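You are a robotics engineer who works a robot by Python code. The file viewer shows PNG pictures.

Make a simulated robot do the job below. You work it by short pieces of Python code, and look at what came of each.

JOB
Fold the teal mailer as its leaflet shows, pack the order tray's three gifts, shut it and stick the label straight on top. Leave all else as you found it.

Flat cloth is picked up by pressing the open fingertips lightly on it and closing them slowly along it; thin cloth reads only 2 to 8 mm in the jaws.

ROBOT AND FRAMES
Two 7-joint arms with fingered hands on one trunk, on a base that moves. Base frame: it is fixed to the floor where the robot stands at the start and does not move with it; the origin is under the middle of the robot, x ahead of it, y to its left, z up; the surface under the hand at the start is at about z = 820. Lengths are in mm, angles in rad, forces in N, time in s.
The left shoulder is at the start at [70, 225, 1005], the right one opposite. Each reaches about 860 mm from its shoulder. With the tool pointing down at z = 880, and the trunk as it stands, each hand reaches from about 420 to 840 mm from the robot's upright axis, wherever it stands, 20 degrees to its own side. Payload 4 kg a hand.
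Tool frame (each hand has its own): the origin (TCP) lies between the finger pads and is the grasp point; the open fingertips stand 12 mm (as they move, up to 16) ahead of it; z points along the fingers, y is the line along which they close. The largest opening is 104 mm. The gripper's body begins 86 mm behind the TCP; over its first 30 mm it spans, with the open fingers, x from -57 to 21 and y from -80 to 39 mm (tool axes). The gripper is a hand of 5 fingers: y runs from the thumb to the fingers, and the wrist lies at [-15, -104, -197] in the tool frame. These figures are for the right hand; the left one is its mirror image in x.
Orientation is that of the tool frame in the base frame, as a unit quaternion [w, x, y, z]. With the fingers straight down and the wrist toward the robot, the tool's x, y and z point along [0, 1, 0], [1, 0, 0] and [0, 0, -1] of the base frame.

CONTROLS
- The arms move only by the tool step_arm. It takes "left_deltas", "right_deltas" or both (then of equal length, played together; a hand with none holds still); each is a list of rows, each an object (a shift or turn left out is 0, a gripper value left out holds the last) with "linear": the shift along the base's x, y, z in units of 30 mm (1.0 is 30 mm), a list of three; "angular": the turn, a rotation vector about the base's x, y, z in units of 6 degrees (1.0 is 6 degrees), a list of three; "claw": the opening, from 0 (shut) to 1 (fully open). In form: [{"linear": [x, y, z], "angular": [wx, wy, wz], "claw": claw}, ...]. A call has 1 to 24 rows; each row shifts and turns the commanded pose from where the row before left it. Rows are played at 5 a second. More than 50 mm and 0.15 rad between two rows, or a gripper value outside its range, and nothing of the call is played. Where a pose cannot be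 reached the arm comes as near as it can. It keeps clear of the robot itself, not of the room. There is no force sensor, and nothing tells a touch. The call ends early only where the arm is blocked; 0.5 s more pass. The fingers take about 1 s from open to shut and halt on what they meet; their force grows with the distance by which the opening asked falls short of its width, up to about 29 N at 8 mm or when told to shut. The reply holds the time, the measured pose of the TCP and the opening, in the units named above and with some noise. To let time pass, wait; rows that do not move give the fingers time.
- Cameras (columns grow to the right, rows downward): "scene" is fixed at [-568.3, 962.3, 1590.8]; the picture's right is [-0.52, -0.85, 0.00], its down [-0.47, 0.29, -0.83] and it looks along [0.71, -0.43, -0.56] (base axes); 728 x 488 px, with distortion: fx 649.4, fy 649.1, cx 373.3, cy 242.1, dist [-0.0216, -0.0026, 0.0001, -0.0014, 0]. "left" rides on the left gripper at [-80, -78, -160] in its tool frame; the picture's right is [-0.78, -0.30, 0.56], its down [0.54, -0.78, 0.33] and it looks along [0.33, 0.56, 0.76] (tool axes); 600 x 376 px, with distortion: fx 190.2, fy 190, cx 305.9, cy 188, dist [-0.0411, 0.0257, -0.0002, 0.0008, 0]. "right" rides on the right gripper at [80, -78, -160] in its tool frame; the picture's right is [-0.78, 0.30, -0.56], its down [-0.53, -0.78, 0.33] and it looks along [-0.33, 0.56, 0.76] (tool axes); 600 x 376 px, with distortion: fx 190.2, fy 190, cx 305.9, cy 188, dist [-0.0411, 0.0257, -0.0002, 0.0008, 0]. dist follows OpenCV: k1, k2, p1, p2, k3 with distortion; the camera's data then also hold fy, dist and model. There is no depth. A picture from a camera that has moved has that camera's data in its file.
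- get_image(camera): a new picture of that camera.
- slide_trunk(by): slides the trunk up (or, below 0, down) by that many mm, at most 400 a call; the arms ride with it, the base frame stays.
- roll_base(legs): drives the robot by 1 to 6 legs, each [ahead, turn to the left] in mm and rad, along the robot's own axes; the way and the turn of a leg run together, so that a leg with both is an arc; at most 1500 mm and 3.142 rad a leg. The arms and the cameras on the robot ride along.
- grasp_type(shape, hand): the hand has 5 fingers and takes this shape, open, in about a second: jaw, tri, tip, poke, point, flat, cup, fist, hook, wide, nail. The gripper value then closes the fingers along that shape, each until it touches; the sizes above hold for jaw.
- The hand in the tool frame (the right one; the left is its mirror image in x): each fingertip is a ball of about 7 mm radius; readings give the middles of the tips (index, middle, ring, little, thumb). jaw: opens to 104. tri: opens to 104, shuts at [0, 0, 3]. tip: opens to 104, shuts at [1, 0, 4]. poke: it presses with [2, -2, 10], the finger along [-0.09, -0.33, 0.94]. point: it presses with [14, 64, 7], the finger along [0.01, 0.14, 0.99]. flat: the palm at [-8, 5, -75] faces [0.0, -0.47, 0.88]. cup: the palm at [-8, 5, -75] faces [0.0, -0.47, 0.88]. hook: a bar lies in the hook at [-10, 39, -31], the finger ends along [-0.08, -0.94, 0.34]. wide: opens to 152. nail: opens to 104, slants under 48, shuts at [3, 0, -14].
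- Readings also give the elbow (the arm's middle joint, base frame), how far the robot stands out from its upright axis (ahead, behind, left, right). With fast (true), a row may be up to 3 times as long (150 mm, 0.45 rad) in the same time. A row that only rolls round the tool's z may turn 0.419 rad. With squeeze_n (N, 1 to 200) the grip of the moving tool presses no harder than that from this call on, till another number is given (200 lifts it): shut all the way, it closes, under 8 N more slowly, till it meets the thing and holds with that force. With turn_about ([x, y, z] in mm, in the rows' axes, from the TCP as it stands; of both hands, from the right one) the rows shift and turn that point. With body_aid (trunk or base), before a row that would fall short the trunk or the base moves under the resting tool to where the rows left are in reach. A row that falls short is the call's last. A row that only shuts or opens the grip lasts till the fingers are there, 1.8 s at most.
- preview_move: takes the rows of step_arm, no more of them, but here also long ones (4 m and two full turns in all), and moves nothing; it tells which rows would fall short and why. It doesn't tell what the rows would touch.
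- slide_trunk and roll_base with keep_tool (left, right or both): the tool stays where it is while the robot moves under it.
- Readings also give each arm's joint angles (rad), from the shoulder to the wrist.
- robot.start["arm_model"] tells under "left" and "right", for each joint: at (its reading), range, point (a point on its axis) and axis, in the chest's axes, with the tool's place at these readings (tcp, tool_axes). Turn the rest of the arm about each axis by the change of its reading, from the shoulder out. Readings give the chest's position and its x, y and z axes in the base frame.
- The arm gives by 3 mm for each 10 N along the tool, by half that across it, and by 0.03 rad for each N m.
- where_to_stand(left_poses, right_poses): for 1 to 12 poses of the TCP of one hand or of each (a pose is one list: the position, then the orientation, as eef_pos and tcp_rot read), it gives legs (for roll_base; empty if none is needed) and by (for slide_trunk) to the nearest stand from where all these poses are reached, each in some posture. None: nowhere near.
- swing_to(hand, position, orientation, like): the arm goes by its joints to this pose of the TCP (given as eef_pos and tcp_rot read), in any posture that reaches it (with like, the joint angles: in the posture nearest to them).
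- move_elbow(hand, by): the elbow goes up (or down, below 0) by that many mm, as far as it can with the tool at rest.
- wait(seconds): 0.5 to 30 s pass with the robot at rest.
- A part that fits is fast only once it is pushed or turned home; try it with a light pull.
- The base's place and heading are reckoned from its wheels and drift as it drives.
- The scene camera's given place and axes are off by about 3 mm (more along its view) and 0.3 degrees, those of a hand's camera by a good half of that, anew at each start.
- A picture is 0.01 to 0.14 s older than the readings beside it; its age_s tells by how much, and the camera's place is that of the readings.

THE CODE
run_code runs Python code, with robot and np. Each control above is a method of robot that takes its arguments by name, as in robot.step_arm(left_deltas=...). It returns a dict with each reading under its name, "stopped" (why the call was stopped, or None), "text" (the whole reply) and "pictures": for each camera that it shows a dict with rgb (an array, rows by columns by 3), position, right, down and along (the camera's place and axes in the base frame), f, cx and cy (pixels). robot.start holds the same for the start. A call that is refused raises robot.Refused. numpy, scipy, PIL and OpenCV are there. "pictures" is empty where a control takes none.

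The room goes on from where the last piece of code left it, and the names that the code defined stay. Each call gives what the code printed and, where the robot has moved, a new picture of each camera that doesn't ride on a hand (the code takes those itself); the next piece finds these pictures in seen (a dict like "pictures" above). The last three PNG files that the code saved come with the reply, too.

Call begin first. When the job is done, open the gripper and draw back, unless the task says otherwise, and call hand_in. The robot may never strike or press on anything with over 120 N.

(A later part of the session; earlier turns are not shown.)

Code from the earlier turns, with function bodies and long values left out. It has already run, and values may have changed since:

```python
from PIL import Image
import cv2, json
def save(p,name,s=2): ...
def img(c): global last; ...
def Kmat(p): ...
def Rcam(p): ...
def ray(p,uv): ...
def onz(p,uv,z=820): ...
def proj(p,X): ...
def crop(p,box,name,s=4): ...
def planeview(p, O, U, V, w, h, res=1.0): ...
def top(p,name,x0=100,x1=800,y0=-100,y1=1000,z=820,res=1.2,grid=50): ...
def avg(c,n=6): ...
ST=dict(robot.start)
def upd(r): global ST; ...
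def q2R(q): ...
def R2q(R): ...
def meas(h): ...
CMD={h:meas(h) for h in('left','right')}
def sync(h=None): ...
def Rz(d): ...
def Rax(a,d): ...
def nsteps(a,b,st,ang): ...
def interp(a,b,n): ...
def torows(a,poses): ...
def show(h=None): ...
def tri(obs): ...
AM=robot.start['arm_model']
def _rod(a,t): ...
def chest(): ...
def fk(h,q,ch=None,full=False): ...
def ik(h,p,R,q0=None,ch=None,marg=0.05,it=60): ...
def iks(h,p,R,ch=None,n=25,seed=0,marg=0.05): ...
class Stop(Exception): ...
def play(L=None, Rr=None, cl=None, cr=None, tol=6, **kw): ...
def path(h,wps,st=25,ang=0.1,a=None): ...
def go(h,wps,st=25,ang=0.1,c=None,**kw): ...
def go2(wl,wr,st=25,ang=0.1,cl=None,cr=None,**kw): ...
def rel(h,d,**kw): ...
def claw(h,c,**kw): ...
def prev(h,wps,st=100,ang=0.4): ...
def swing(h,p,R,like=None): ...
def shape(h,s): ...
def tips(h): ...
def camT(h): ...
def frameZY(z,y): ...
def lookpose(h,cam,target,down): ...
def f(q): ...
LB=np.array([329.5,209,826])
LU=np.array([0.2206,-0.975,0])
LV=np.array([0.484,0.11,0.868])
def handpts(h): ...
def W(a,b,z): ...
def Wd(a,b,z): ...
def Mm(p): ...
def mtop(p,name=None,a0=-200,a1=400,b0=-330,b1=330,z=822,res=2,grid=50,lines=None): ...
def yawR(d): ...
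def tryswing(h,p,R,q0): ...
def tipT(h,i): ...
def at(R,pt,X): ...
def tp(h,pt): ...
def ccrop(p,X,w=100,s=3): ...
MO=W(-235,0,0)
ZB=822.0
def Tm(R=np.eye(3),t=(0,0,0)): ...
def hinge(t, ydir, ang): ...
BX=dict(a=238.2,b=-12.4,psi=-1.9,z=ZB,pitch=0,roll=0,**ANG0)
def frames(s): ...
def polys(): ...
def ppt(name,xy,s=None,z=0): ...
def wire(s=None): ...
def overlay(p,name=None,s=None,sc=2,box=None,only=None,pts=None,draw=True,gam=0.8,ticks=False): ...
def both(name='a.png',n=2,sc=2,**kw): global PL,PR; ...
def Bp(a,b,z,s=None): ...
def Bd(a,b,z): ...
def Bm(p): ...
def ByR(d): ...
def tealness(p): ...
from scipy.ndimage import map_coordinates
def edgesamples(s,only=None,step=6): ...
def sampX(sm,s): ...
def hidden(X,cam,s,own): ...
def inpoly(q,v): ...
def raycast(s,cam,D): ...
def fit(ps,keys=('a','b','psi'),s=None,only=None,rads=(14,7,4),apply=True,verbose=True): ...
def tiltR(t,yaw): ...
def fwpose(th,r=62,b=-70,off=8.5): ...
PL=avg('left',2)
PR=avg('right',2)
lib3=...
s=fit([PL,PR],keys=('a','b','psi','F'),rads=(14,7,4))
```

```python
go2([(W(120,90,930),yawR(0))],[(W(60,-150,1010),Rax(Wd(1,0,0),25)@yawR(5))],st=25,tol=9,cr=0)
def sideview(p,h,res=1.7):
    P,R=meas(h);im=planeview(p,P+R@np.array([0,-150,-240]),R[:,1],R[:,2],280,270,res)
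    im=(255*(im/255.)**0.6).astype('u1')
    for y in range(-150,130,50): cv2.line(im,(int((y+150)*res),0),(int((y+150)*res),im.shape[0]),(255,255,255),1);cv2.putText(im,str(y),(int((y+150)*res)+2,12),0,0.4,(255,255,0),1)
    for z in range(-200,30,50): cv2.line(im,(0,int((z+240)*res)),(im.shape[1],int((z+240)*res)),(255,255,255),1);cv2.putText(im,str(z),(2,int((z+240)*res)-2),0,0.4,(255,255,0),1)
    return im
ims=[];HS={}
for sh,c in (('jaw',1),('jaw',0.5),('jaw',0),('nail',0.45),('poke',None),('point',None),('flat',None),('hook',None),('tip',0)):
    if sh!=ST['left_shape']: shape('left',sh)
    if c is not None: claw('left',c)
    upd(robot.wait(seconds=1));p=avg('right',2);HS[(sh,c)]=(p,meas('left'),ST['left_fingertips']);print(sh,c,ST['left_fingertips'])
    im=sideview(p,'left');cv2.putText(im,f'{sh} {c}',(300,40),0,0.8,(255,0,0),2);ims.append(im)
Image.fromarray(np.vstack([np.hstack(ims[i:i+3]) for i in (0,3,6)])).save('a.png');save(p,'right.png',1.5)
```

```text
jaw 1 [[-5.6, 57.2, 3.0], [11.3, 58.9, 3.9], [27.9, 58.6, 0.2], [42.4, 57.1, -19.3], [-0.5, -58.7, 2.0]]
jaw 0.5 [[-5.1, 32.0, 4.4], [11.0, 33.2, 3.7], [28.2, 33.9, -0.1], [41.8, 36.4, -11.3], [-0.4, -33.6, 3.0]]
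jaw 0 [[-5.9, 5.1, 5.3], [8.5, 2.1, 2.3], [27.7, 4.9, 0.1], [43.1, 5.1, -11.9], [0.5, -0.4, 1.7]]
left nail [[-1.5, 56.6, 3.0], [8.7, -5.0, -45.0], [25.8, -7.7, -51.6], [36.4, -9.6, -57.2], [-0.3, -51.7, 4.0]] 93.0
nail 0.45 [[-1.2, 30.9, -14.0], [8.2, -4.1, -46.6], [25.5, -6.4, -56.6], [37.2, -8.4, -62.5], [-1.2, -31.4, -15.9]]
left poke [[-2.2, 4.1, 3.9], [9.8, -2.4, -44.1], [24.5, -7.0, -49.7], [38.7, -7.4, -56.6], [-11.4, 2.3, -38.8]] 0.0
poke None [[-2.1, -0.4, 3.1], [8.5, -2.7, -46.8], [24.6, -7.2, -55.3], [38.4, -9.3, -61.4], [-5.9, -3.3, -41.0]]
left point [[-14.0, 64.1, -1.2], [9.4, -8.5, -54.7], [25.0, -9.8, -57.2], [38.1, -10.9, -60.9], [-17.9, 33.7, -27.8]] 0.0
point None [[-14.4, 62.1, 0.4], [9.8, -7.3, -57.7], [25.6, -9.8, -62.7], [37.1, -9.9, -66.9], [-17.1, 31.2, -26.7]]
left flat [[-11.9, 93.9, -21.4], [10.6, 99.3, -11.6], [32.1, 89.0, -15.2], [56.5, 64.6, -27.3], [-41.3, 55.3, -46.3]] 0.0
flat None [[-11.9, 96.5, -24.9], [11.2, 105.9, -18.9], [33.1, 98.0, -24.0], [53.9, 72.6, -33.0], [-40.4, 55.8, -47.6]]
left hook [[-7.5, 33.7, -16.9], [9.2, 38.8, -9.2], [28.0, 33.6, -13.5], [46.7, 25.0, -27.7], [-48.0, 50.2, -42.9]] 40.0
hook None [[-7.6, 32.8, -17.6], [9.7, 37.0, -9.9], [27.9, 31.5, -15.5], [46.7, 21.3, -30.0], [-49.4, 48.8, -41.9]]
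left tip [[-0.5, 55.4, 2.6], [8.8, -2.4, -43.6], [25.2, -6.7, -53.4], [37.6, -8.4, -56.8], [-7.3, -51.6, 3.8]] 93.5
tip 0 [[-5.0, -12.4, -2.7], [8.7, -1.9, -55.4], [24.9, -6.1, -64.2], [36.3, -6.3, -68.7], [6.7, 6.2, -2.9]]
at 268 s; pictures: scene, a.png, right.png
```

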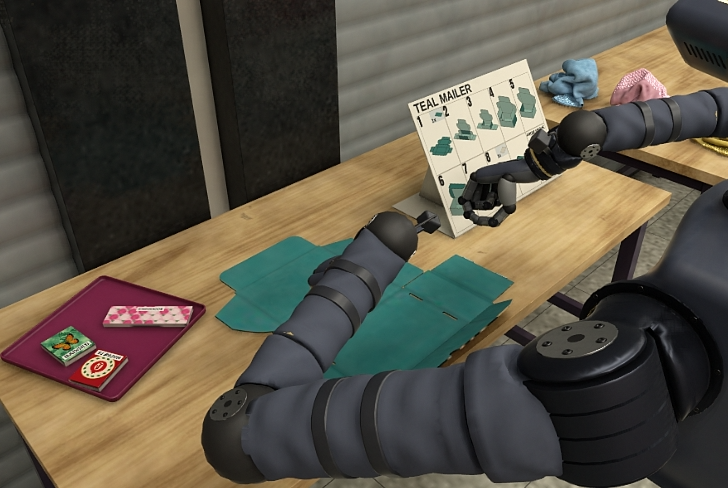

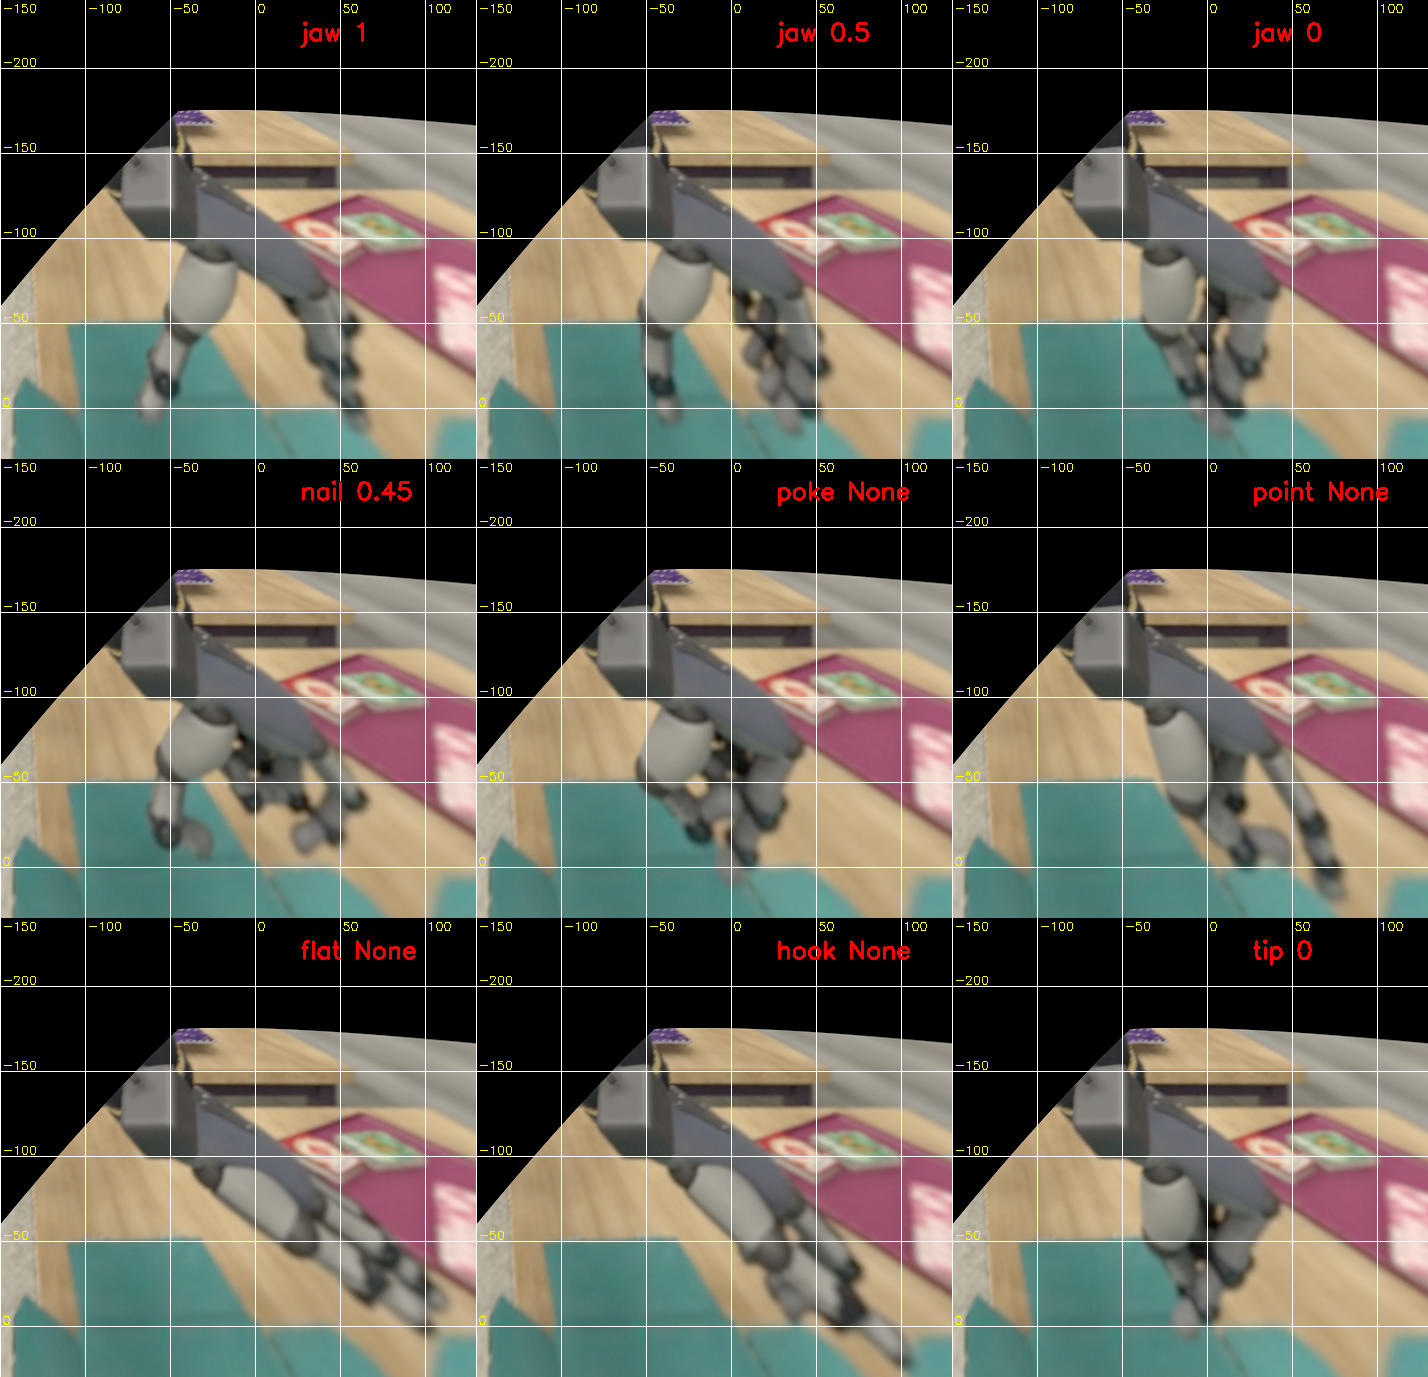

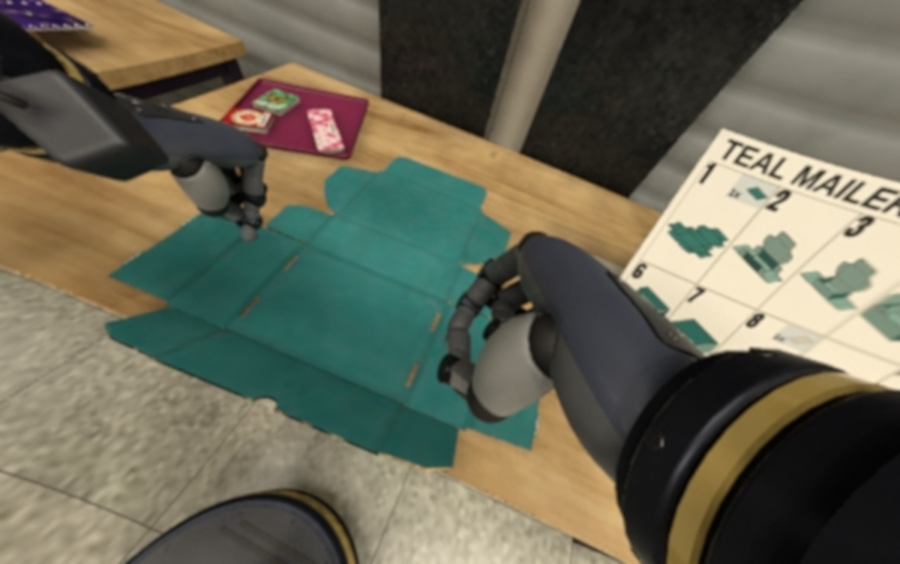

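```python
lib4=r'''
def _chain(b,t,L,cpl,sgn):
    b=np.array(b,float);t=np.array(t,float);d=np.linalg.norm(t-b);best=None
    for f in np.radians(np.arange(0,115,3)):
        an=np.array([0,f*cpl[0],f*(cpl[0]+cpl[1])]);p=np.cumsum(np.c_[np.cos(an),np.sin(an)]*np.array(L)[:,None],0);e=abs(np.linalg.norm(p[-1])-d)
        if best is None or e<best[0]: best=(e,p)
    p=best[1];p=p*d/np.linalg.norm(p[-1]);u=p[-1]/d;al=p@u;pe=p@np.array([u[1],-u[0]])
    e1=(t-b)/d;e2=np.cross(e1,[sgn,0,0]);e2/=np.linalg.norm(e2)
    return [b]+[b+a*e1+abs(q)*e2 for a,q in zip(al,pe)]
SHP={'jaw1':[[6,58,3],[-11,59,4],[-28,59,0],[-43,57,-19],[0,-59,2]],'jaw0':[[6,5,5],[-9,3,3],[-28,5,0],[-43,6,-12],[0,-5,2]],
 'nail':[[1.3,31,-14],[-8.5,-4,-47],[-25.5,-6.5,-56],[-37,-8,-62],[1,-31,-15]],'poke':[[2.5,-2,2.5],[-8.5,-3,-47],[-25,-7,-55],[-38,-9,-61],[10,0,-39]],
 'point':[[14.4,62.5,0.4],[-10,-7,-58],[-25.6,-10,-63],[-37,-10,-67],[17,31,-27]],'flat':[[12,96.5,-25],[-11,106,-19],[-33,98,-24],[-54,72.6,-33],[40,56,-47.6]]}
def jawT(c): 
    y=7+52*c;return [[6,y,4],[-11,y,4],[-28,y+1,0],[-43,y+2,-12 if c<.7 else -18],[0,-y-1,3]]
_HC={}
def hspheres(h,T=None):
    s=1 if h=='right' else -1
    T=np.array(ST[h+'_fingertips'],float)*[s,1,1] if T is None else np.array(SHP[T] if isinstance(T,str) else T,float)
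    key=(h,T.tobytes())
    if key in _HC: return _HC[key]
    S=[]
    def cap(n,a,b,r0,r1):
        a=np.array(a,float);b=np.array(b,float);k=max(2,int(np.linalg.norm(b-a)/(0.6*min(r0,r1)))+1)
        for t in np.linspace(0,1,k): S.append((n,a+(b-a)*t,r0+(r1-r0)*t))
    cap('wrist',(-15,-104,-197),(-15,-73,-156),46,40);cap('palm',(-15,-62,-141),(-15,-48,-124),32,24)
    M=[(6,27,-68),(-11,28,-67),(-28,25,-70),(-44,18,-77)]
    for i,m in enumerate(M):
        cap('palm',(m[0]*0.75-4,-42,-120),m,17,12)
        c=_chain(m,T[i],[43,24,15] if i<3 else [38,20,14],(1,0.8),1);nm='IMRL'[i]
        cap(nm+'p',c[0],c[1],10,9.5);cap(nm+'m',c[1],c[2],9.5,8.5);cap(nm+'t',c[2],c[3],8,7.5)
    c=_chain((3,-28,-90),T[4],[46,34,19],(0.6,1),-1)
    mid=(c[0]+c[1])/2;cap('Tp',c[0],mid,14,19);cap('Tp',mid,c[1],19,12);cap('Tm',c[1],c[2],10,9.5);cap('Tt',c[2],c[3],8.5,8)
    cap('cam',(86,-86,-172),(86,-86,-173),26,26);cap('cam',(80,-86,-174),(20,-80,-162),13,13)
    out=(np.array([x[0] for x in S]),np.array([x[1] for x in S])*[s,1,1],np.array([x[2] for x in S]));_HC[key]=out;return out
def hworld(h,pose=None,T=None,q=None):
    pose=pose or CMD[h];n,c,r=hspheres(h,T);c=c@pose[1].T+pose[0]
    if q is not None:
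        pts=fk(h,q,full=True)[2];e=np.r_[np.linspace(pts[5],pts[3],9),np.linspace(pts[3],pts[1],9)]
        n=np.r_[n,['fore']*8+['elbow']*2+['upper']*8];c=np.r_[c,e];r=np.r_[r,np.linspace(42,50,8),60,60,[55]*8]
    return n,c,r
def polydist(x,v):
    d2=np.full(len(x),1e18)
    for i in range(len(v)):
        a,b=v[i-1],v[i];t=np.clip((x[:,:2]-a)@(b-a)/((b-a)@(b-a)),0,1);d2=np.minimum(d2,((x[:,:2]-a-t[:,None]*(b-a))**2).sum(1))
    d2[inpoly(x[:,:2],v)]=0;return np.sqrt(d2+x[:,2]**2)
OBST={}
def clear(H,s=None,other=None,thr=8,skip=()):
    n,c,r=H;F=frames(s or BX);out={}
    def add(k,d):
        for nm in set(n[d<thr]):
            if (nm,k) in skip or k in skip: continue
            out[nm+'-'+k]=round(float(d[n==nm].min()))
    for k,v in polys().items():
        Ti=np.linalg.inv(F[k]);add(k,polydist(c@Ti[:3,:3].T+Ti[:3,3],v)-r-1)
    m=Mm(c);add('table',np.hypot(np.maximum(-m[:,0],0),np.maximum(np.maximum(m[:,2]-821,0),780-m[:,2]))-r)
    for k,(T,v) in OBST.items():
        Ti=np.linalg.inv(T);add(k,polydist(c@Ti[:3,:3].T+Ti[:3,3],v)-r-25)
    if other is not None:
        D=np.linalg.norm(c[:,None]-other[1][None],axis=2)-r[:,None]-other[2][None]
        for nm in set(n[D.min(1)<thr+5]):
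            Dn=D[n==nm];j=np.unravel_index(Dn.argmin(),Dn.shape)[1];out[nm+'/'+other[0][j]]=round(float(Dn.min()))
    return {str(k):v for k,v in sorted(out.items(),key=lambda x:x[1])}
OBST['leaflet']=(Tm(np.array([LU,LV,np.cross(LU,LV)]).T,LB),np.array([(0,0),(422,0),(422,300),(0,300)],float))
OBST['tray']=(Tm(t=(0,0,826)),np.array([(400,742),(597,885),(447,1083),(247,940)],float))
def chk(h,poses,states=None,T=None,other=None,q0=None,thr=8,skip=('table',),every=1,lab=None):
    q=np.array(q0 if q0 is not None else ST[h+'_joint angles']);rg=np.array(AM[h]['range'])
    for i,ps in enumerate(poses):
        q,e=ikc(h,ps[0],ps[1],q)
        if i%every and i!=len(poses)-1: continue
        c=clear(hworld(h,ps,T,q),states[i] if states else None,other[i] if isinstance(other,list) else other,thr,skip)
        print(lab[i] if lab is not None else i,'ik',round(e,1),'mg',np.minimum(q-rg[:,0],rg[:,1]-q).min().round(2),dict(list(c.items())[:7]))
    return q
def ikc(h,p,R,q):
    rg=np.array(AM[h]['range']);mid=rg.mean(1);hw=(rg[:,1]-rg[:,0])/2
    q,e=ik(h,p,R,q)
    for k in range(4):
        P,RR,pts,axs=fk(h,q,None,True);J=np.r_[np.cross(axs,P-pts).T/300,axs.T];n=np.linalg.svd(J)[2][-1]
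        g=-((q-mid)/hw)**5/hw;q2,e2=ik(h,p,R,q+n*np.clip(n@g,-.1,.1))
        if e2<max(e,0.1): q,e=q2,e2
    return q,e
'''
open('lib4.py','w').write(lib4);exec(lib4)
PK={'right':np.array([3,-4,1.5]),'left':np.array([-2.1,-0.4,3.1])}
JT={'right':np.array([-2,5,4.]),'left':np.array([2,5,4.])}
hold=(Bp(12,0,826),ByR(-75))
HL=hworld('left',hold,jawT(0.7));chk('left',[hold],T=jawT(0.7))
def fw2(th,r=56,b=0,off=8.5):
    c,s=np.cos(np.radians(th)),np.sin(np.radians(th))
    return at(tiltR(np.interp(th,[40,90,140],[75,60,35]),10),JT['right'],Bp(-77-r*c-off*s,b,ZB+r*s-off*c))
ths=list(range(40,146,15))
chk('right',[fw2(t) for t in ths],[dict(BX,F=t) for t in ths],T='jaw0',other=HL,lab=ths,skip=())
```

```text
0 ik 0.0 mg 0.83 {'It-base': -8, 'Tt-base': -8, 'Mt-base': -8, 'Rt-base': -5, 'Mm-base': 3, 'Im-base': 3, 'Rm-base': 7}
40 ik 0.0 mg 0.5 {'Mm-F': -9, 'Rt-F': -9, 'Mt-F': -8, 'Im-F': -7, 'Rm-F': -7, 'It-F': -6, 'Lt-F': -2}
55 ik 0.0 mg 0.66 {'Rm-F': -9, 'Rt-F': -8, 'Mm-F': -6, 'Mt-F': -5, 'Im-F': -5, 'It-F': -4, 'Lt-F': 2}
70 ik 0.0 mg 0.63 {'Rt-F': -5, 'Rm-F': -5, 'Mm-F': -3, 'Mt-F': -3, 'It-F': -2, 'Im-F': -2, 'Lt-F': 6}
85 ik 0.0 mg 0.57 {'Rm-F': -2, 'Mm-F': -1, 'Rt-F': -1, 'It-F': 0, 'Mt-F': 0, 'Im-F': 0, 'Tt-F': 7}
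100 ik 0.0 mg 0.51 {'It-F': 0, 'Mm-F': 1, 'Mt-F': 1, 'Rm-F': 1, 'Rt-F': 2, 'Im-F': 2, 'Tt-F': 6}
115 ik 0.0 mg 0.47 {'It-F': -1, 'Mt-F': 1, 'Rt-F': 2, 'Mm-F': 3, 'Tt-F': 4, 'Im-F': 4, 'Rm-F': 4}
130 ik 0.0 mg 0.46 {'It-F': -1, 'Mt-F': 1, 'Rt-F': 3, 'Tt-F': 3, 'Mm-F': 5, 'Im-F': 5, 'Rm-F': 7}
145 ik 0.0 mg 0.49 {'It-F': -1, 'Tt-F': 1, 'Mt-F': 1, 'Rt-F': 4, 'Mm-F': 7, 'Im-F': 7}
at 268 s; pictures: none, as the robot has not moved
```

```python
def touch(h,pose,panel,s,T,side=-1,parts=None,gap=0):
    # shift the pose along the panel normal until the hand just touches it from the given side
    Fm=frames(s)[panel];Ti=np.linalg.inv(Fm);v=polys()[panel];n,c,r=hworld(h,pose,T);x=c@Ti[:3,:3].T+Ti[:3,3]
    x0=x.copy();x0[:,2]=0;d=polydist(x0,v);ok=(d<r)&np.array([k not in('cam','wrist') and (parts is None or k in parts) for k in n])
    m=(side*x[ok,2]-np.sqrt(r[ok]**2-d[ok]**2)-1).min()
    return (pose[0]-Fm[:3,2]*side*(m-gap),pose[1])
def fw2(th,r=55,b=8,gap=0):
    c,s=np.cos(np.radians(th)),np.sin(np.radians(th))
    return touch('right',at(tiltR(np.interp(th,[35,90,140],[80,60,35]),0),JT['right'],Bp(-77-r*c-9*s,b,ZB+r*s-9*c)),'F',dict(BX,F=th),'jaw0',gap=gap)
go('right',[(Bp(-120,-100,980),tiltR(30,0))],st=30,tol=9)
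shape('left','jaw');shape('right','jaw')
go('left',[(Bp(14,0,880),ByR(-75))],c=0.7,st=25,tol=9);claw('right',0)
go('left',[Bp(14,0,840)],st=15);go('left',[Bp(14,0,827)],st=4,tol=12);show('left')
p0=fw2(38,gap=15)
chk('right',path('right',[(p0[0]+Bd(-40,0,40),p0[1]),p0]),other=hworld('left'),skip=(),every=3)
go('right',[(p0[0]+Bd(-40,0,40),p0[1]),p0],st=20,tol=9)
for ths in (range(38,67,4),range(70,95,4),range(98,119,4)):
    play(Rr=[fw2(t) for t in ths],tol=12);print(ths[-1],Bm(tips('right'))[0],Mm(MO+meas('left')[0]-CMD['left'][0]).round(1),Mm(MO+meas('right')[0]-CMD['right'][0]).round(1))
BX['F']=118
PL=avg('left',2);PR=avg('right',2)
s=fit([PL,PR],keys=('a','b','psi','F'),rads=(10,7,4),apply=False)
Image.fromarray(np.vstack([overlay(PL,sc=1.6,s=s),overlay(PR,sc=1.6,s=s)])).save('a.png')
```

```text
MSG ['right hand out of reach, approached as far as the arm can: row 5 (row 5: joint 4 at its end (1 is at the shoulder); short by 11.0 mm and 0.087 rad)']
STOPPED None
left pos [125.2 580.6 931.3] err [-2.2  0.4  1.3] rerr [ 0.1 -0.1  0.1] grip 0.0 elbow [-135.4, 833.5, 1075.4] q [1.072, 0.569, -1.243, 1.96, 0.571, -1.576, 1.264]
right pos [ 82.6 347.4 993.1] err [29.6 -9.5 13.1] rerr [ 6.6 13.9  4. ] grip 0.1 elbow [-51.4, -53.1, 1175.1] q [1.4, 1.056, -1.696, 2.513, 0.323, -1.23, 1.667]
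Traceback (most recent call last):
  File "code41", line 11, in <module>
    go('right',[(Bp(-120,-100,980),tiltR(30,0))],st=30,tol=9)
    ~~^^^^^^^^^^^^^^^^^^^^^^^^^^^^^^^^^^^^^^^^^^^^^^^^^^^^^^^
Stop
at 271 s; pictures: scene
```

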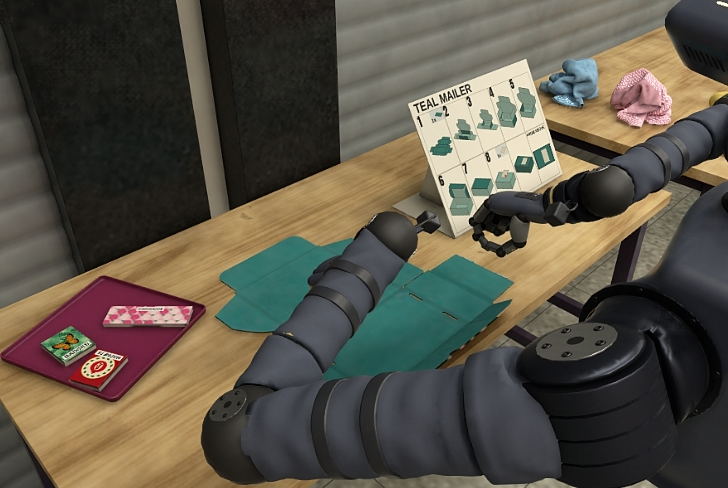

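```python
go('right',[(Bp(-110,-90,935),tiltR(20,0))],st=20,tol=12);show('right');sync('right')
shape('left','jaw');shape('right','jaw')
go('left',[(Bp(14,0,880),ByR(-75))],c=0.7,st=25,tol=9);claw('right',0)
go('left',[Bp(14,0,840)],st=15);go('left',[Bp(14,0,827)],st=4,tol=12);show('left')
p0=fw2(38,gap=15)
wps=[(Bp(-175,-60,900),tiltR(40,0)),(p0[0]+Bd(-30,-10,10),p0[1]),p0]
chk('right',path('right',wps),T='jaw0',other=hworld('left'),skip=(),every=2)
prev('right',wps,st=40,ang=0.2)
```

```text
right pos [ 59.6 369.  936. ] err [-0.4 -0.2  1. ] rerr [ 0.1  0.3 -0.3] grip 0.1 elbow [-3.4, 17.4, 1124.9] q [1.244, 0.78, -1.801, 2.47, 0.08, -1.599, 1.703]
left jaw [[-5.4, 53.9, 5.9], [10.4, 54.9, 5.0], [29.3, 55.0, 2.0], [44.9, 44.1, -13.3], [-0.1, -55.1, 3.5]] 96.2
right jaw [[4.2, 53.7, 4.8], [-11.0, 49.8, 4.7], [-28.7, 49.3, 1.9], [-40.3, 42.9, -13.1], [-0.7, -57.0, 1.5]] 91.8
left pos [158.7 488.6 835. ] err [ 2.8 -0.1  8. ] rerr [-0.3 -0.2  0.1] grip 72.0 elbow [-114.3, 795.3, 1065.3] q [1.063, 0.414, -1.367, 1.417, 1.316, -0.862, -0.333]
0 ik 6.7 mg 0.05 {}
2 ik 0.0 mg 0.06 {}
4 ik 0.0 mg 0.2 {}
6 ik 0.0 mg 0.41 {}
8 ik 0.0 mg 0.65 {}
10 ik 0.0 mg 0.6 {}
12 ik 0.0 mg 0.61 {}
every row is in reach
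right fingertips at the last pose, as now bent (base frame): [[1.0, 464.0, 830.0], [4.0, 446.0, 825.0], [8.0, 430.0, 830.0], [0.0, 412.0, 833.0], [0.0, 456.0, 836.0]]
at 290 s; pictures: scene
```

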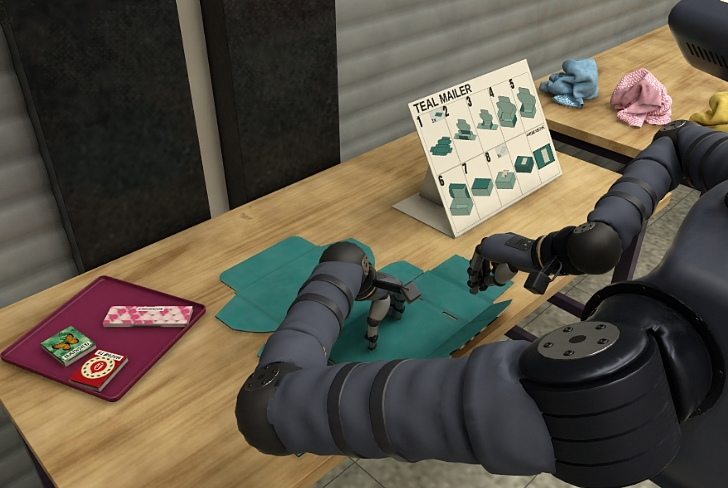

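```python
def errs(): return [Mm(MO+meas(h)[0]-CMD[h][0]).round(1).tolist() for h in('left','right')]
go('right',wps,st=20,tol=9);show('right')
for ths in (range(38,67,4),range(70,95,4),range(98,119,4)):
    play(Rr=[fw2(t) for t in ths],tol=12);print(ths[-1],Bm(tips('right'))[0],errs())
BX['F']=118
def look(keys=None,name='a.png',sc=1.6,apply=True,s=None,rads=(14,7,4),n=2,**kw):
    global PL,PR
    PL=avg('left',n);PR=avg('right',n)
    if keys: s=fit([PL,PR],keys=keys,rads=rads,apply=apply,s=s)
    Image.fromarray(np.vstack([overlay(PL,sc=sc,s=s,**kw),overlay(PR,sc=sc,s=s,**kw)])).save(name);return s
s=look(('a','b','psi','F'),apply=False,rads=(10,7,4))
```

```text
right pos [ -0.4 456.7 825.4] err [-0.3  0.3 -1. ] rerr [ 0.  -0.3 -0.2] grip 0.0 elbow [-160.4, 118.8, 911.1] q [0.335, 0.339, -1.71, 1.487, -1.7, -1.696, 2.004]
66 [-114.7   16.1  867. ] [[2.0, 0.3, 7.0], [-3.2, -1.0, 0.2]]
94 [-86.9  17.8 875.6] [[2.1, -1.0, 6.8], [-2.3, 0.1, -0.7]]
118 [-64.6  16.1 876. ] [[1.9, -1.1, 6.6], [-1.1, -0.2, 1.3]]
fit {'a': (116.0, 0.2), 'b': (-5.5, 0.4), 'psi': (2.0, 0.1), 'F': (110.2, 0.6)} n [127, 192] med 0.68
at 300 s; pictures: scene, a.png
```

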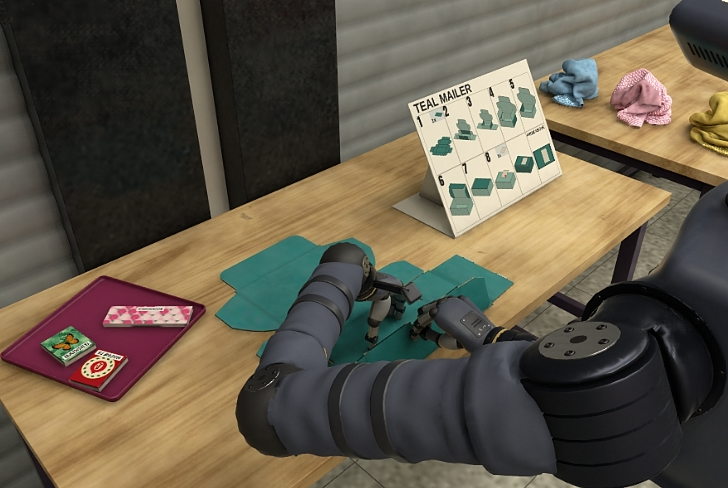

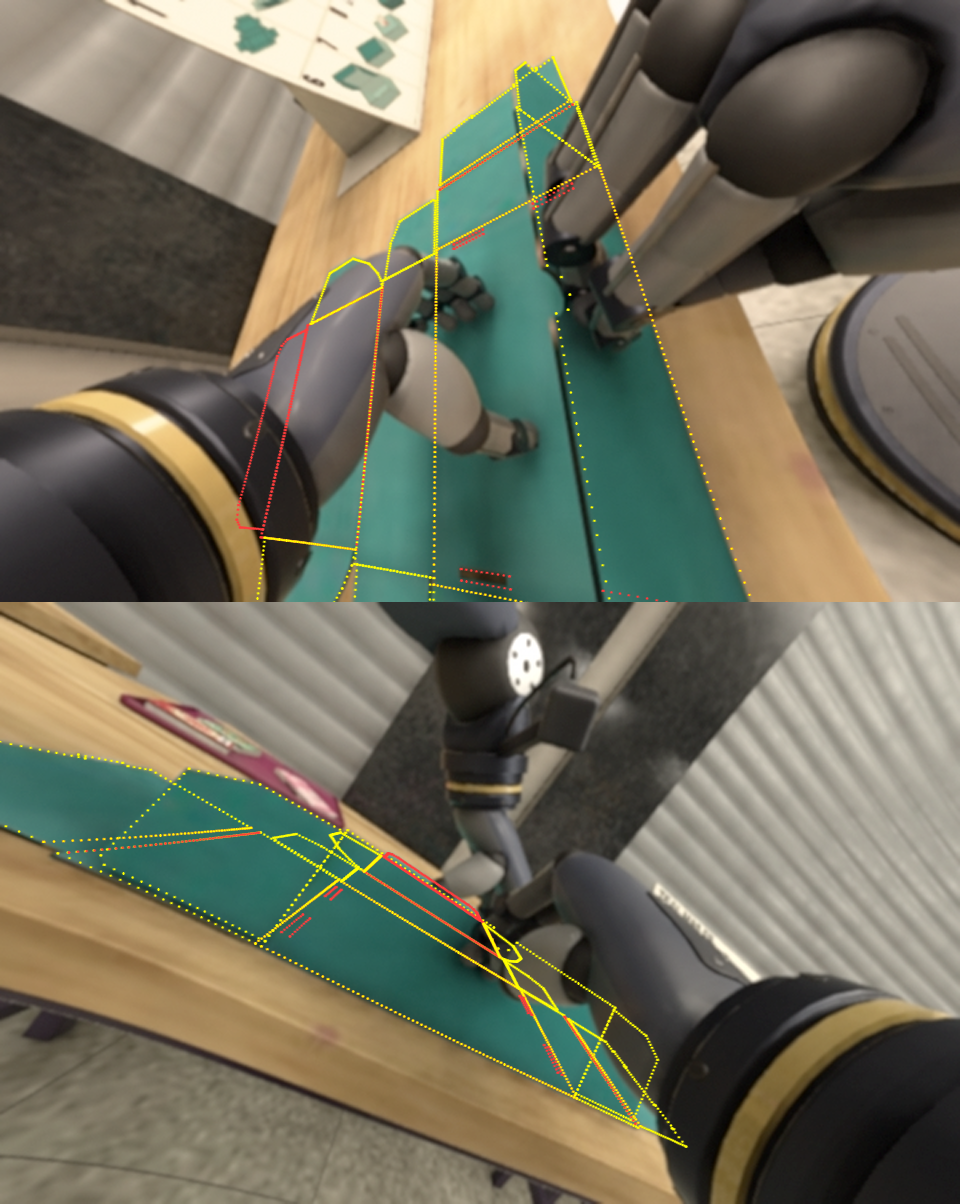

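```python
def escore(s,ps,panels,G):
    sm=[x for x in edgesamples(s,panels,4) if abs(x[1][1])>2] ;X,Dr=sampX(sm,s);tot=0;cnt=0;own=None
    for p,g in zip(ps,G):
        cam=np.array(p['position'],float);Y=(X-cam)@Rcam(p).T
        idx=np.where((Y[:,2]>20)&(np.hypot(Y[:,0],Y[:,1])<2.0*Y[:,2])&~hidden(X,cam,s,None))[0]
        if not len(idx):continue
        uv=proj(p,X[idx]);t=proj(p,X[idx]+Dr[idx])-uv;t/=np.linalg.norm(t,axis=1,keepdims=True)+1e-9
        f=lambda A:map_coordinates(A,[uv[:,1],uv[:,0]],order=1,cval=0)
        gx,gy,m=f(g[0]),f(g[1]),f(g[2]);gn=np.abs(-t[:,1]*gx+t[:,0]*gy);gt=np.abs(t[:,0]*gx+t[:,1]*gy)
        tot+=(np.clip(gn-1.5*gt,0,0.06)*m).sum()
    return tot
def grads(p):
    g=np.log(cv2.GaussianBlur(p['rgb'][...,1].astype('f4')+8,(0,0),0.8))
    return cv2.Sobel(g,cv2.CV_32F,1,0)/8,cv2.Sobel(g,cv2.CV_32F,0,1)/8,cv2.dilate((tealness(p)>0.15).astype('f4'),np.ones((5,5)))
def scan(key,lo,hi,ps=None,panels=None,st=1,apply=True):
    ps=ps or [PL,PR];G=[grads(p) for p in ps];xs=np.arange(lo,hi+.01,st)
    sc=np.array([escore(dict(BX,**{key:x}),ps,panels or [key],G) for x in xs])
    pk=[i for i in range(len(xs)) if sc[i]>=sc[max(0,i-3):i+4].max()];pk.sort(key=lambda i:-sc[i])
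    print('scan',key,[(float(xs[i]),round(float(sc[i]),2)) for i in pk[:3]])
    if apply: BX[key]=float(xs[pk[0]])
def redraw(name='a.png',sc=1.6,**kw): Image.fromarray(np.vstack([overlay(PL,sc=sc,**kw),overlay(PR,sc=sc,**kw)])).save(name)
BX.update(a=116,b=-5.5,psi=2.0);scan('F',100,130,panels=['F','FL','FR'])
play(Rr=[fw2(t) for t in range(112,63,-6)],tol=12)
PL=avg('left',2);PR=avg('right',2);scan('F',60,100,panels=['F','FL','FR']);redraw()
```

```text
Traceback (most recent call last):
  File "code44", line 23, in <module>
    BX.update(a=116,b=-5.5,psi=2.0);scan('F',100,130,panels=['F','FL','FR'])
                                    ~~~~^^^^^^^^^^^^^^^^^^^^^^^^^^^^^^^^^^^^
  File "code44", line 18, in scan
    sc=np.array([escore(dict(BX,**{key:x}),ps,panels or [key],G) for x in xs])
                 ~~~~~~^^^^^^^^^^^^^^^^^^^^^^^^^^^^^^^^^^^^^^^^^
  File "code44", line 6, in escore
    idx=np.where((Y[:,2]>20)&(np.hypot(Y[:,0],Y[:,1])<2.0*Y[:,2])&~hidden(X,cam,s,None))[0]
                                                                   ~~~~~~^^^^^^^^^^^^^^
ModuleNotFoundError: No module named 'matplotlib'
at 300 s; pictures: none, as the robot has not moved
```

```python
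lib3=lib3.replace("    from matplotlib.path import Path\n","");exec(lib3)
scan('F',100,130,panels=['F','FL','FR'])
play(Rr=[fw2(t) for t in range(112,63,-6)],tol=12)
PL=avg('left',2);PR=avg('right',2);scan('F',60,100,panels=['F','FL','FR']);redraw()
```

```text
scan F [(111.0, 7.8), (128.0, 2.38)]
scan F [(89.0, 7.69), (76.0, 7.04)]
at 302 s; pictures: scene, a.png
```

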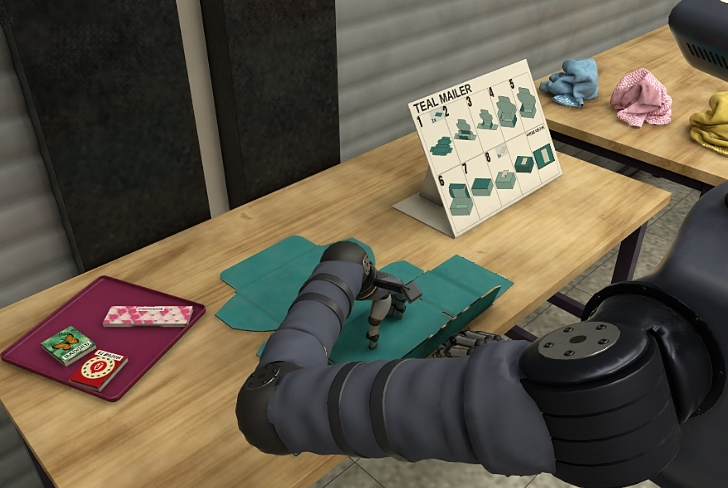

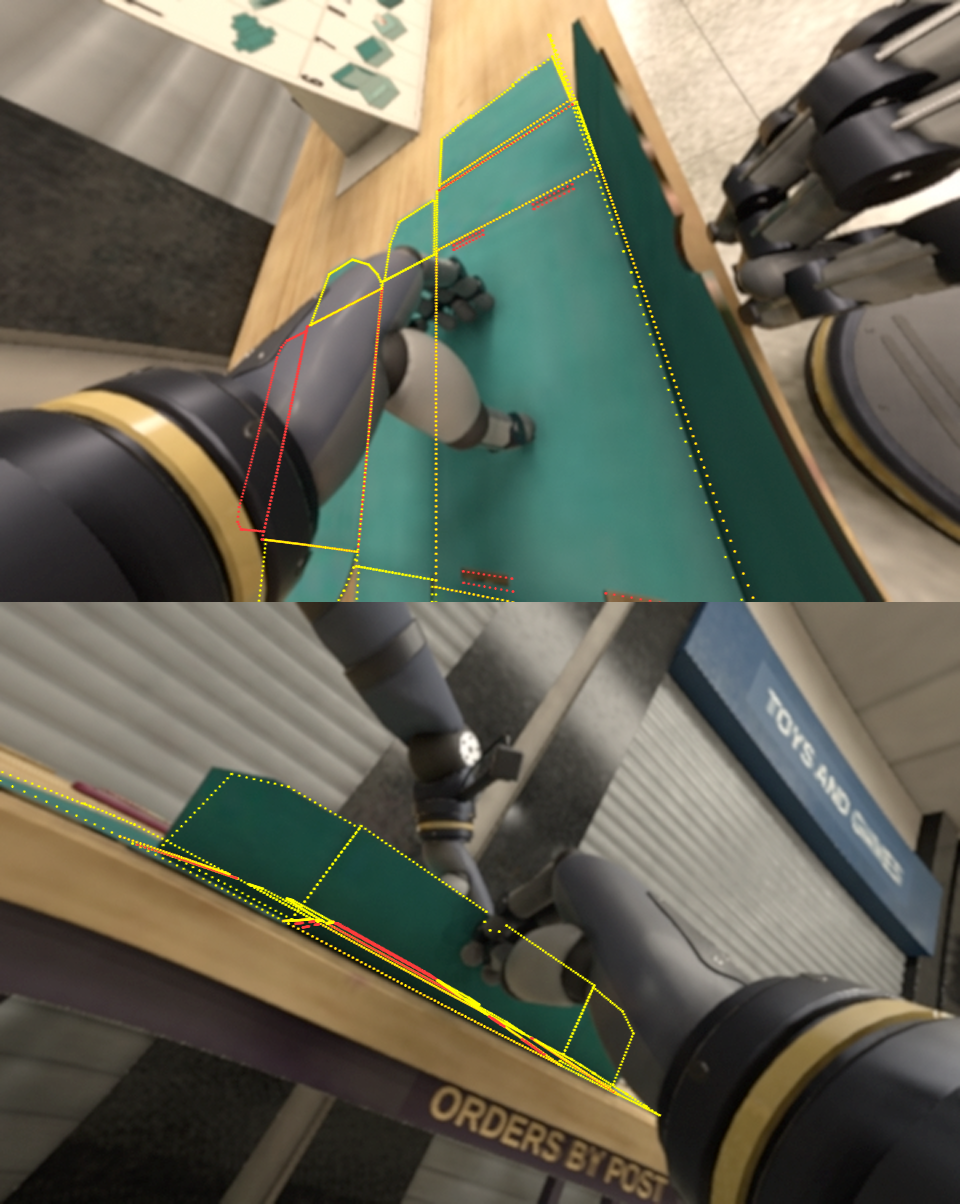

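```python
BX['F']=76
play(Rr=[fw2(t) for t in list(range(70,130,4))+[130]],tol=12);print(errs())
PL=avg('left',2);PR=avg('right',2);scan('F',110,140,ps=[PL],panels=['F','FL','FR'])
play(Rr=[fw2(t) for t in range(124,75,-6)],tol=12)
PL=avg('left',2);PR=avg('right',2);scan('F',78,100,ps=[PL],panels=['F','FL','FR'])
BX['F']=87;fit([PL,PR],keys=('a','b','psi','F'),rads=(7,4),apply=False);redraw()
```

```text
[[1.9, -1.9, 7.9], [-0.8, 0.0, 1.3]]
scan F [(126.0, 3.17), (111.0, 0.37)]
scan F [(89.0, 3.97)]
fit {'a': (109.4, 0.2), 'b': (-8.2, 0.4), 'psi': (2.0, 0.1), 'F': (89.3, 0.2)} n [147, 174] med 0.45
at 309 s; pictures: scene, a.png
```

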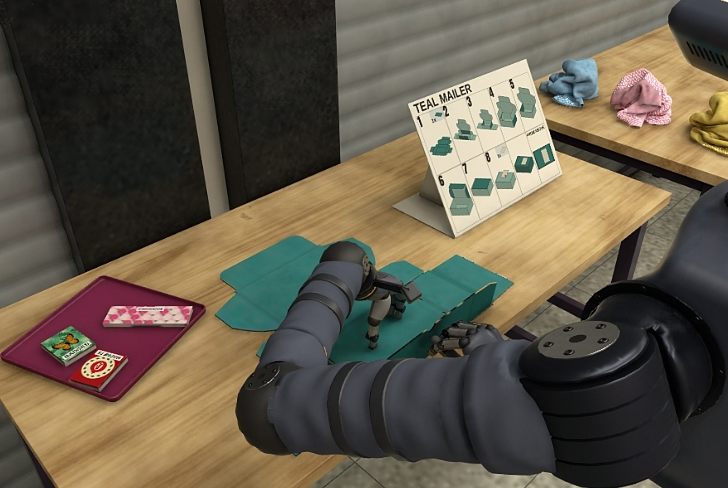

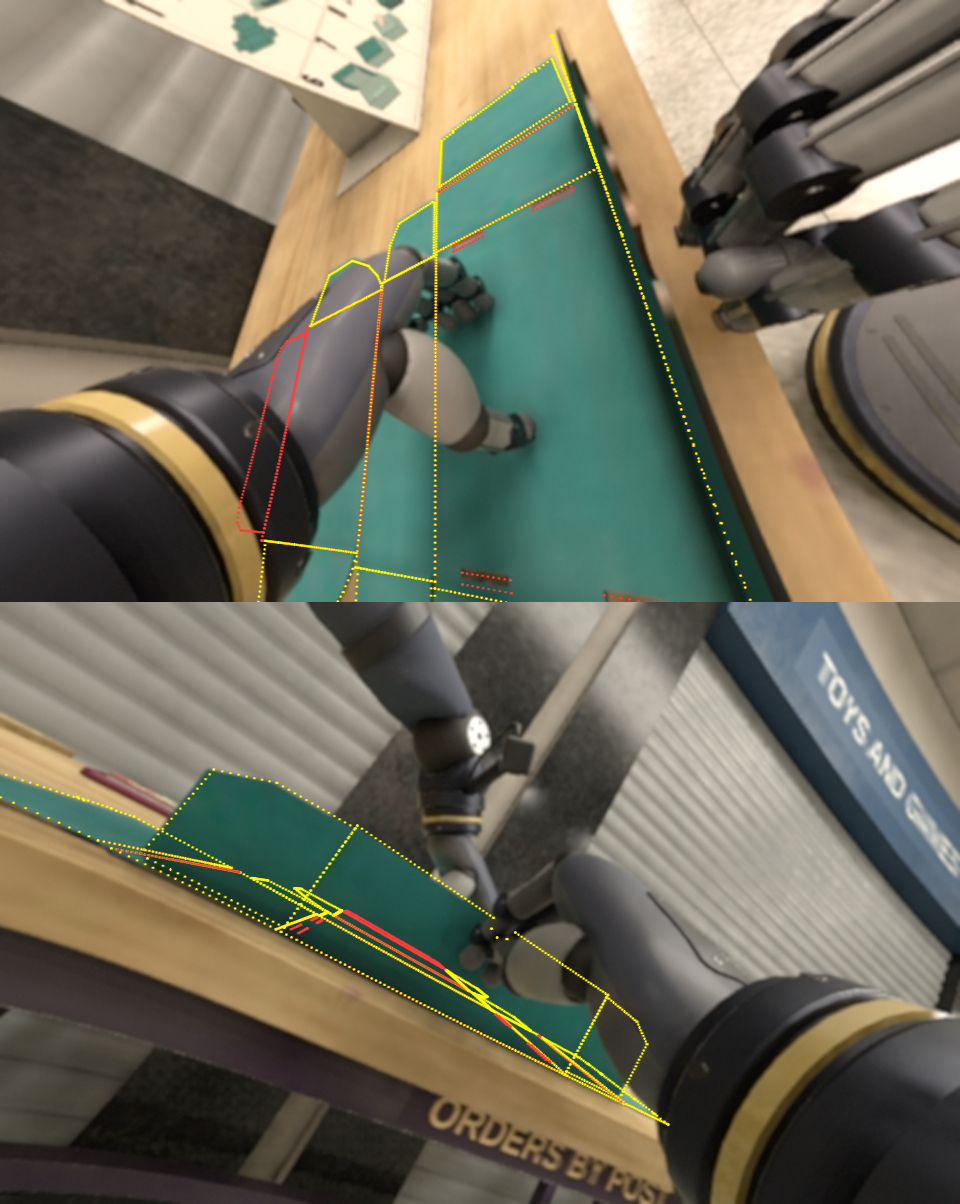

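```python
BX.update(a=116,b=-5.5,psi=2.0,F=88)
go('right',[(Bp(-150,-20,890),tiltR(45,0)),(Bp(-120,-90,935),tiltR(20,0))],st=20,tol=12)
go('left',[Bp(14,0,850),Bp(14,30,940)],st=15,tol=12)
def viewpose(a=None,z=960):
    a=BX['a']-40 if a is None else a
    go2([(W(a,BX['b']+210,z),yawR(-20))],[(W(a,BX['b']-210,z),yawR(20))],st=25,tol=9)
viewpose()
look(('a','b','psi','F'));scan('F',78,100,panels=['F','FL','FR'],apply=False)
fit([PL,PR],keys=('a','b','psi','F','FL','FR','z'),apply=False);
```

```text
fit {'a': (116.2, 0.1), 'b': (-4.5, 0.2), 'psi': (1.8, 0.0), 'F': (77.9, 0.2)} n [404, 404] med 0.41
scan F [(82.0, 11.81)]
fit {'a': (115.8, 0.1), 'b': (-4.7, 0.2), 'psi': (1.8, 0.0), 'F': (78.1, 0.2), 'FL': (0.5, 0.3), 'FR': (-0.8, 0.3), 'z': (823.5, 0.2)} n [402, 402] med 0.38
at 316 s; pictures: scene, a.png
```

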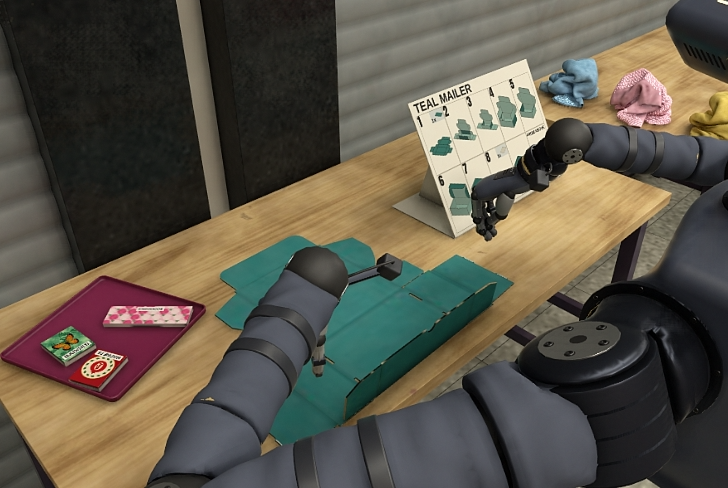

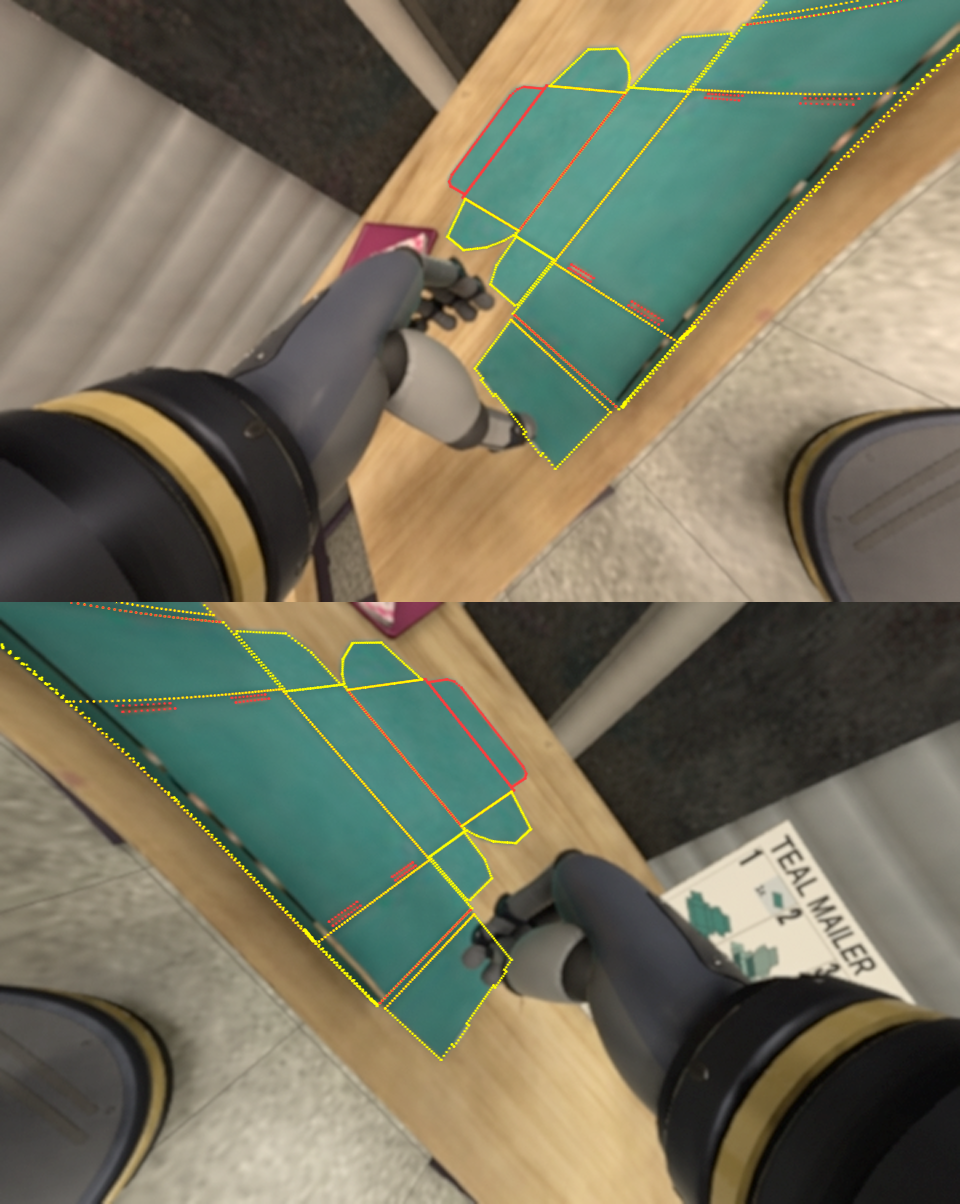

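```python
def btop(p,z,a0=-110,a1=110,b0=-200,b1=200,res=3,grid=20,gam=0.7):
    im=planeview(p,Bp(a1,b1,z),Bd(0,-1,0),Bd(-1,0,0),b1-b0,a1-a0,res);im=(255*(im/255.)**gam).astype('u1');ov=im.copy()
    xs=range(int(np.ceil(a0/grid)*grid),int(a1)+1,grid);ys=range(int(np.ceil(b0/grid)*grid),int(b1)+1,grid)
    for x in xs: v=int((a1-x)*res); cv2.line(ov,(0,v),(im.shape[1],v),(255,255,255),1)
    for y in ys: u=int((b1-y)*res); cv2.line(ov,(u,0),(u,im.shape[0]),(255,255,255),1)
    im=cv2.addWeighted(im,0.8,ov,0.2,0)
    for x in xs: cv2.putText(im,str(x),(2,int((a1-x)*res)-2),0,0.4,(255,255,0),1)
    for y in ys: cv2.putText(im,str(y),(int((b1-y)*res)+2,12),0,0.4,(255,255,0),1)
    return im
def sv(ims,name='a.png',ax=0): Image.fromarray(np.vstack(ims) if ax==0 else np.hstack(ims)).save(name)
sv([btop(p,z,a0=-105,a1=-45) for z in (898,823) for p in (PL,PR)])
```

```text
at 316 s; pictures: a.png
```

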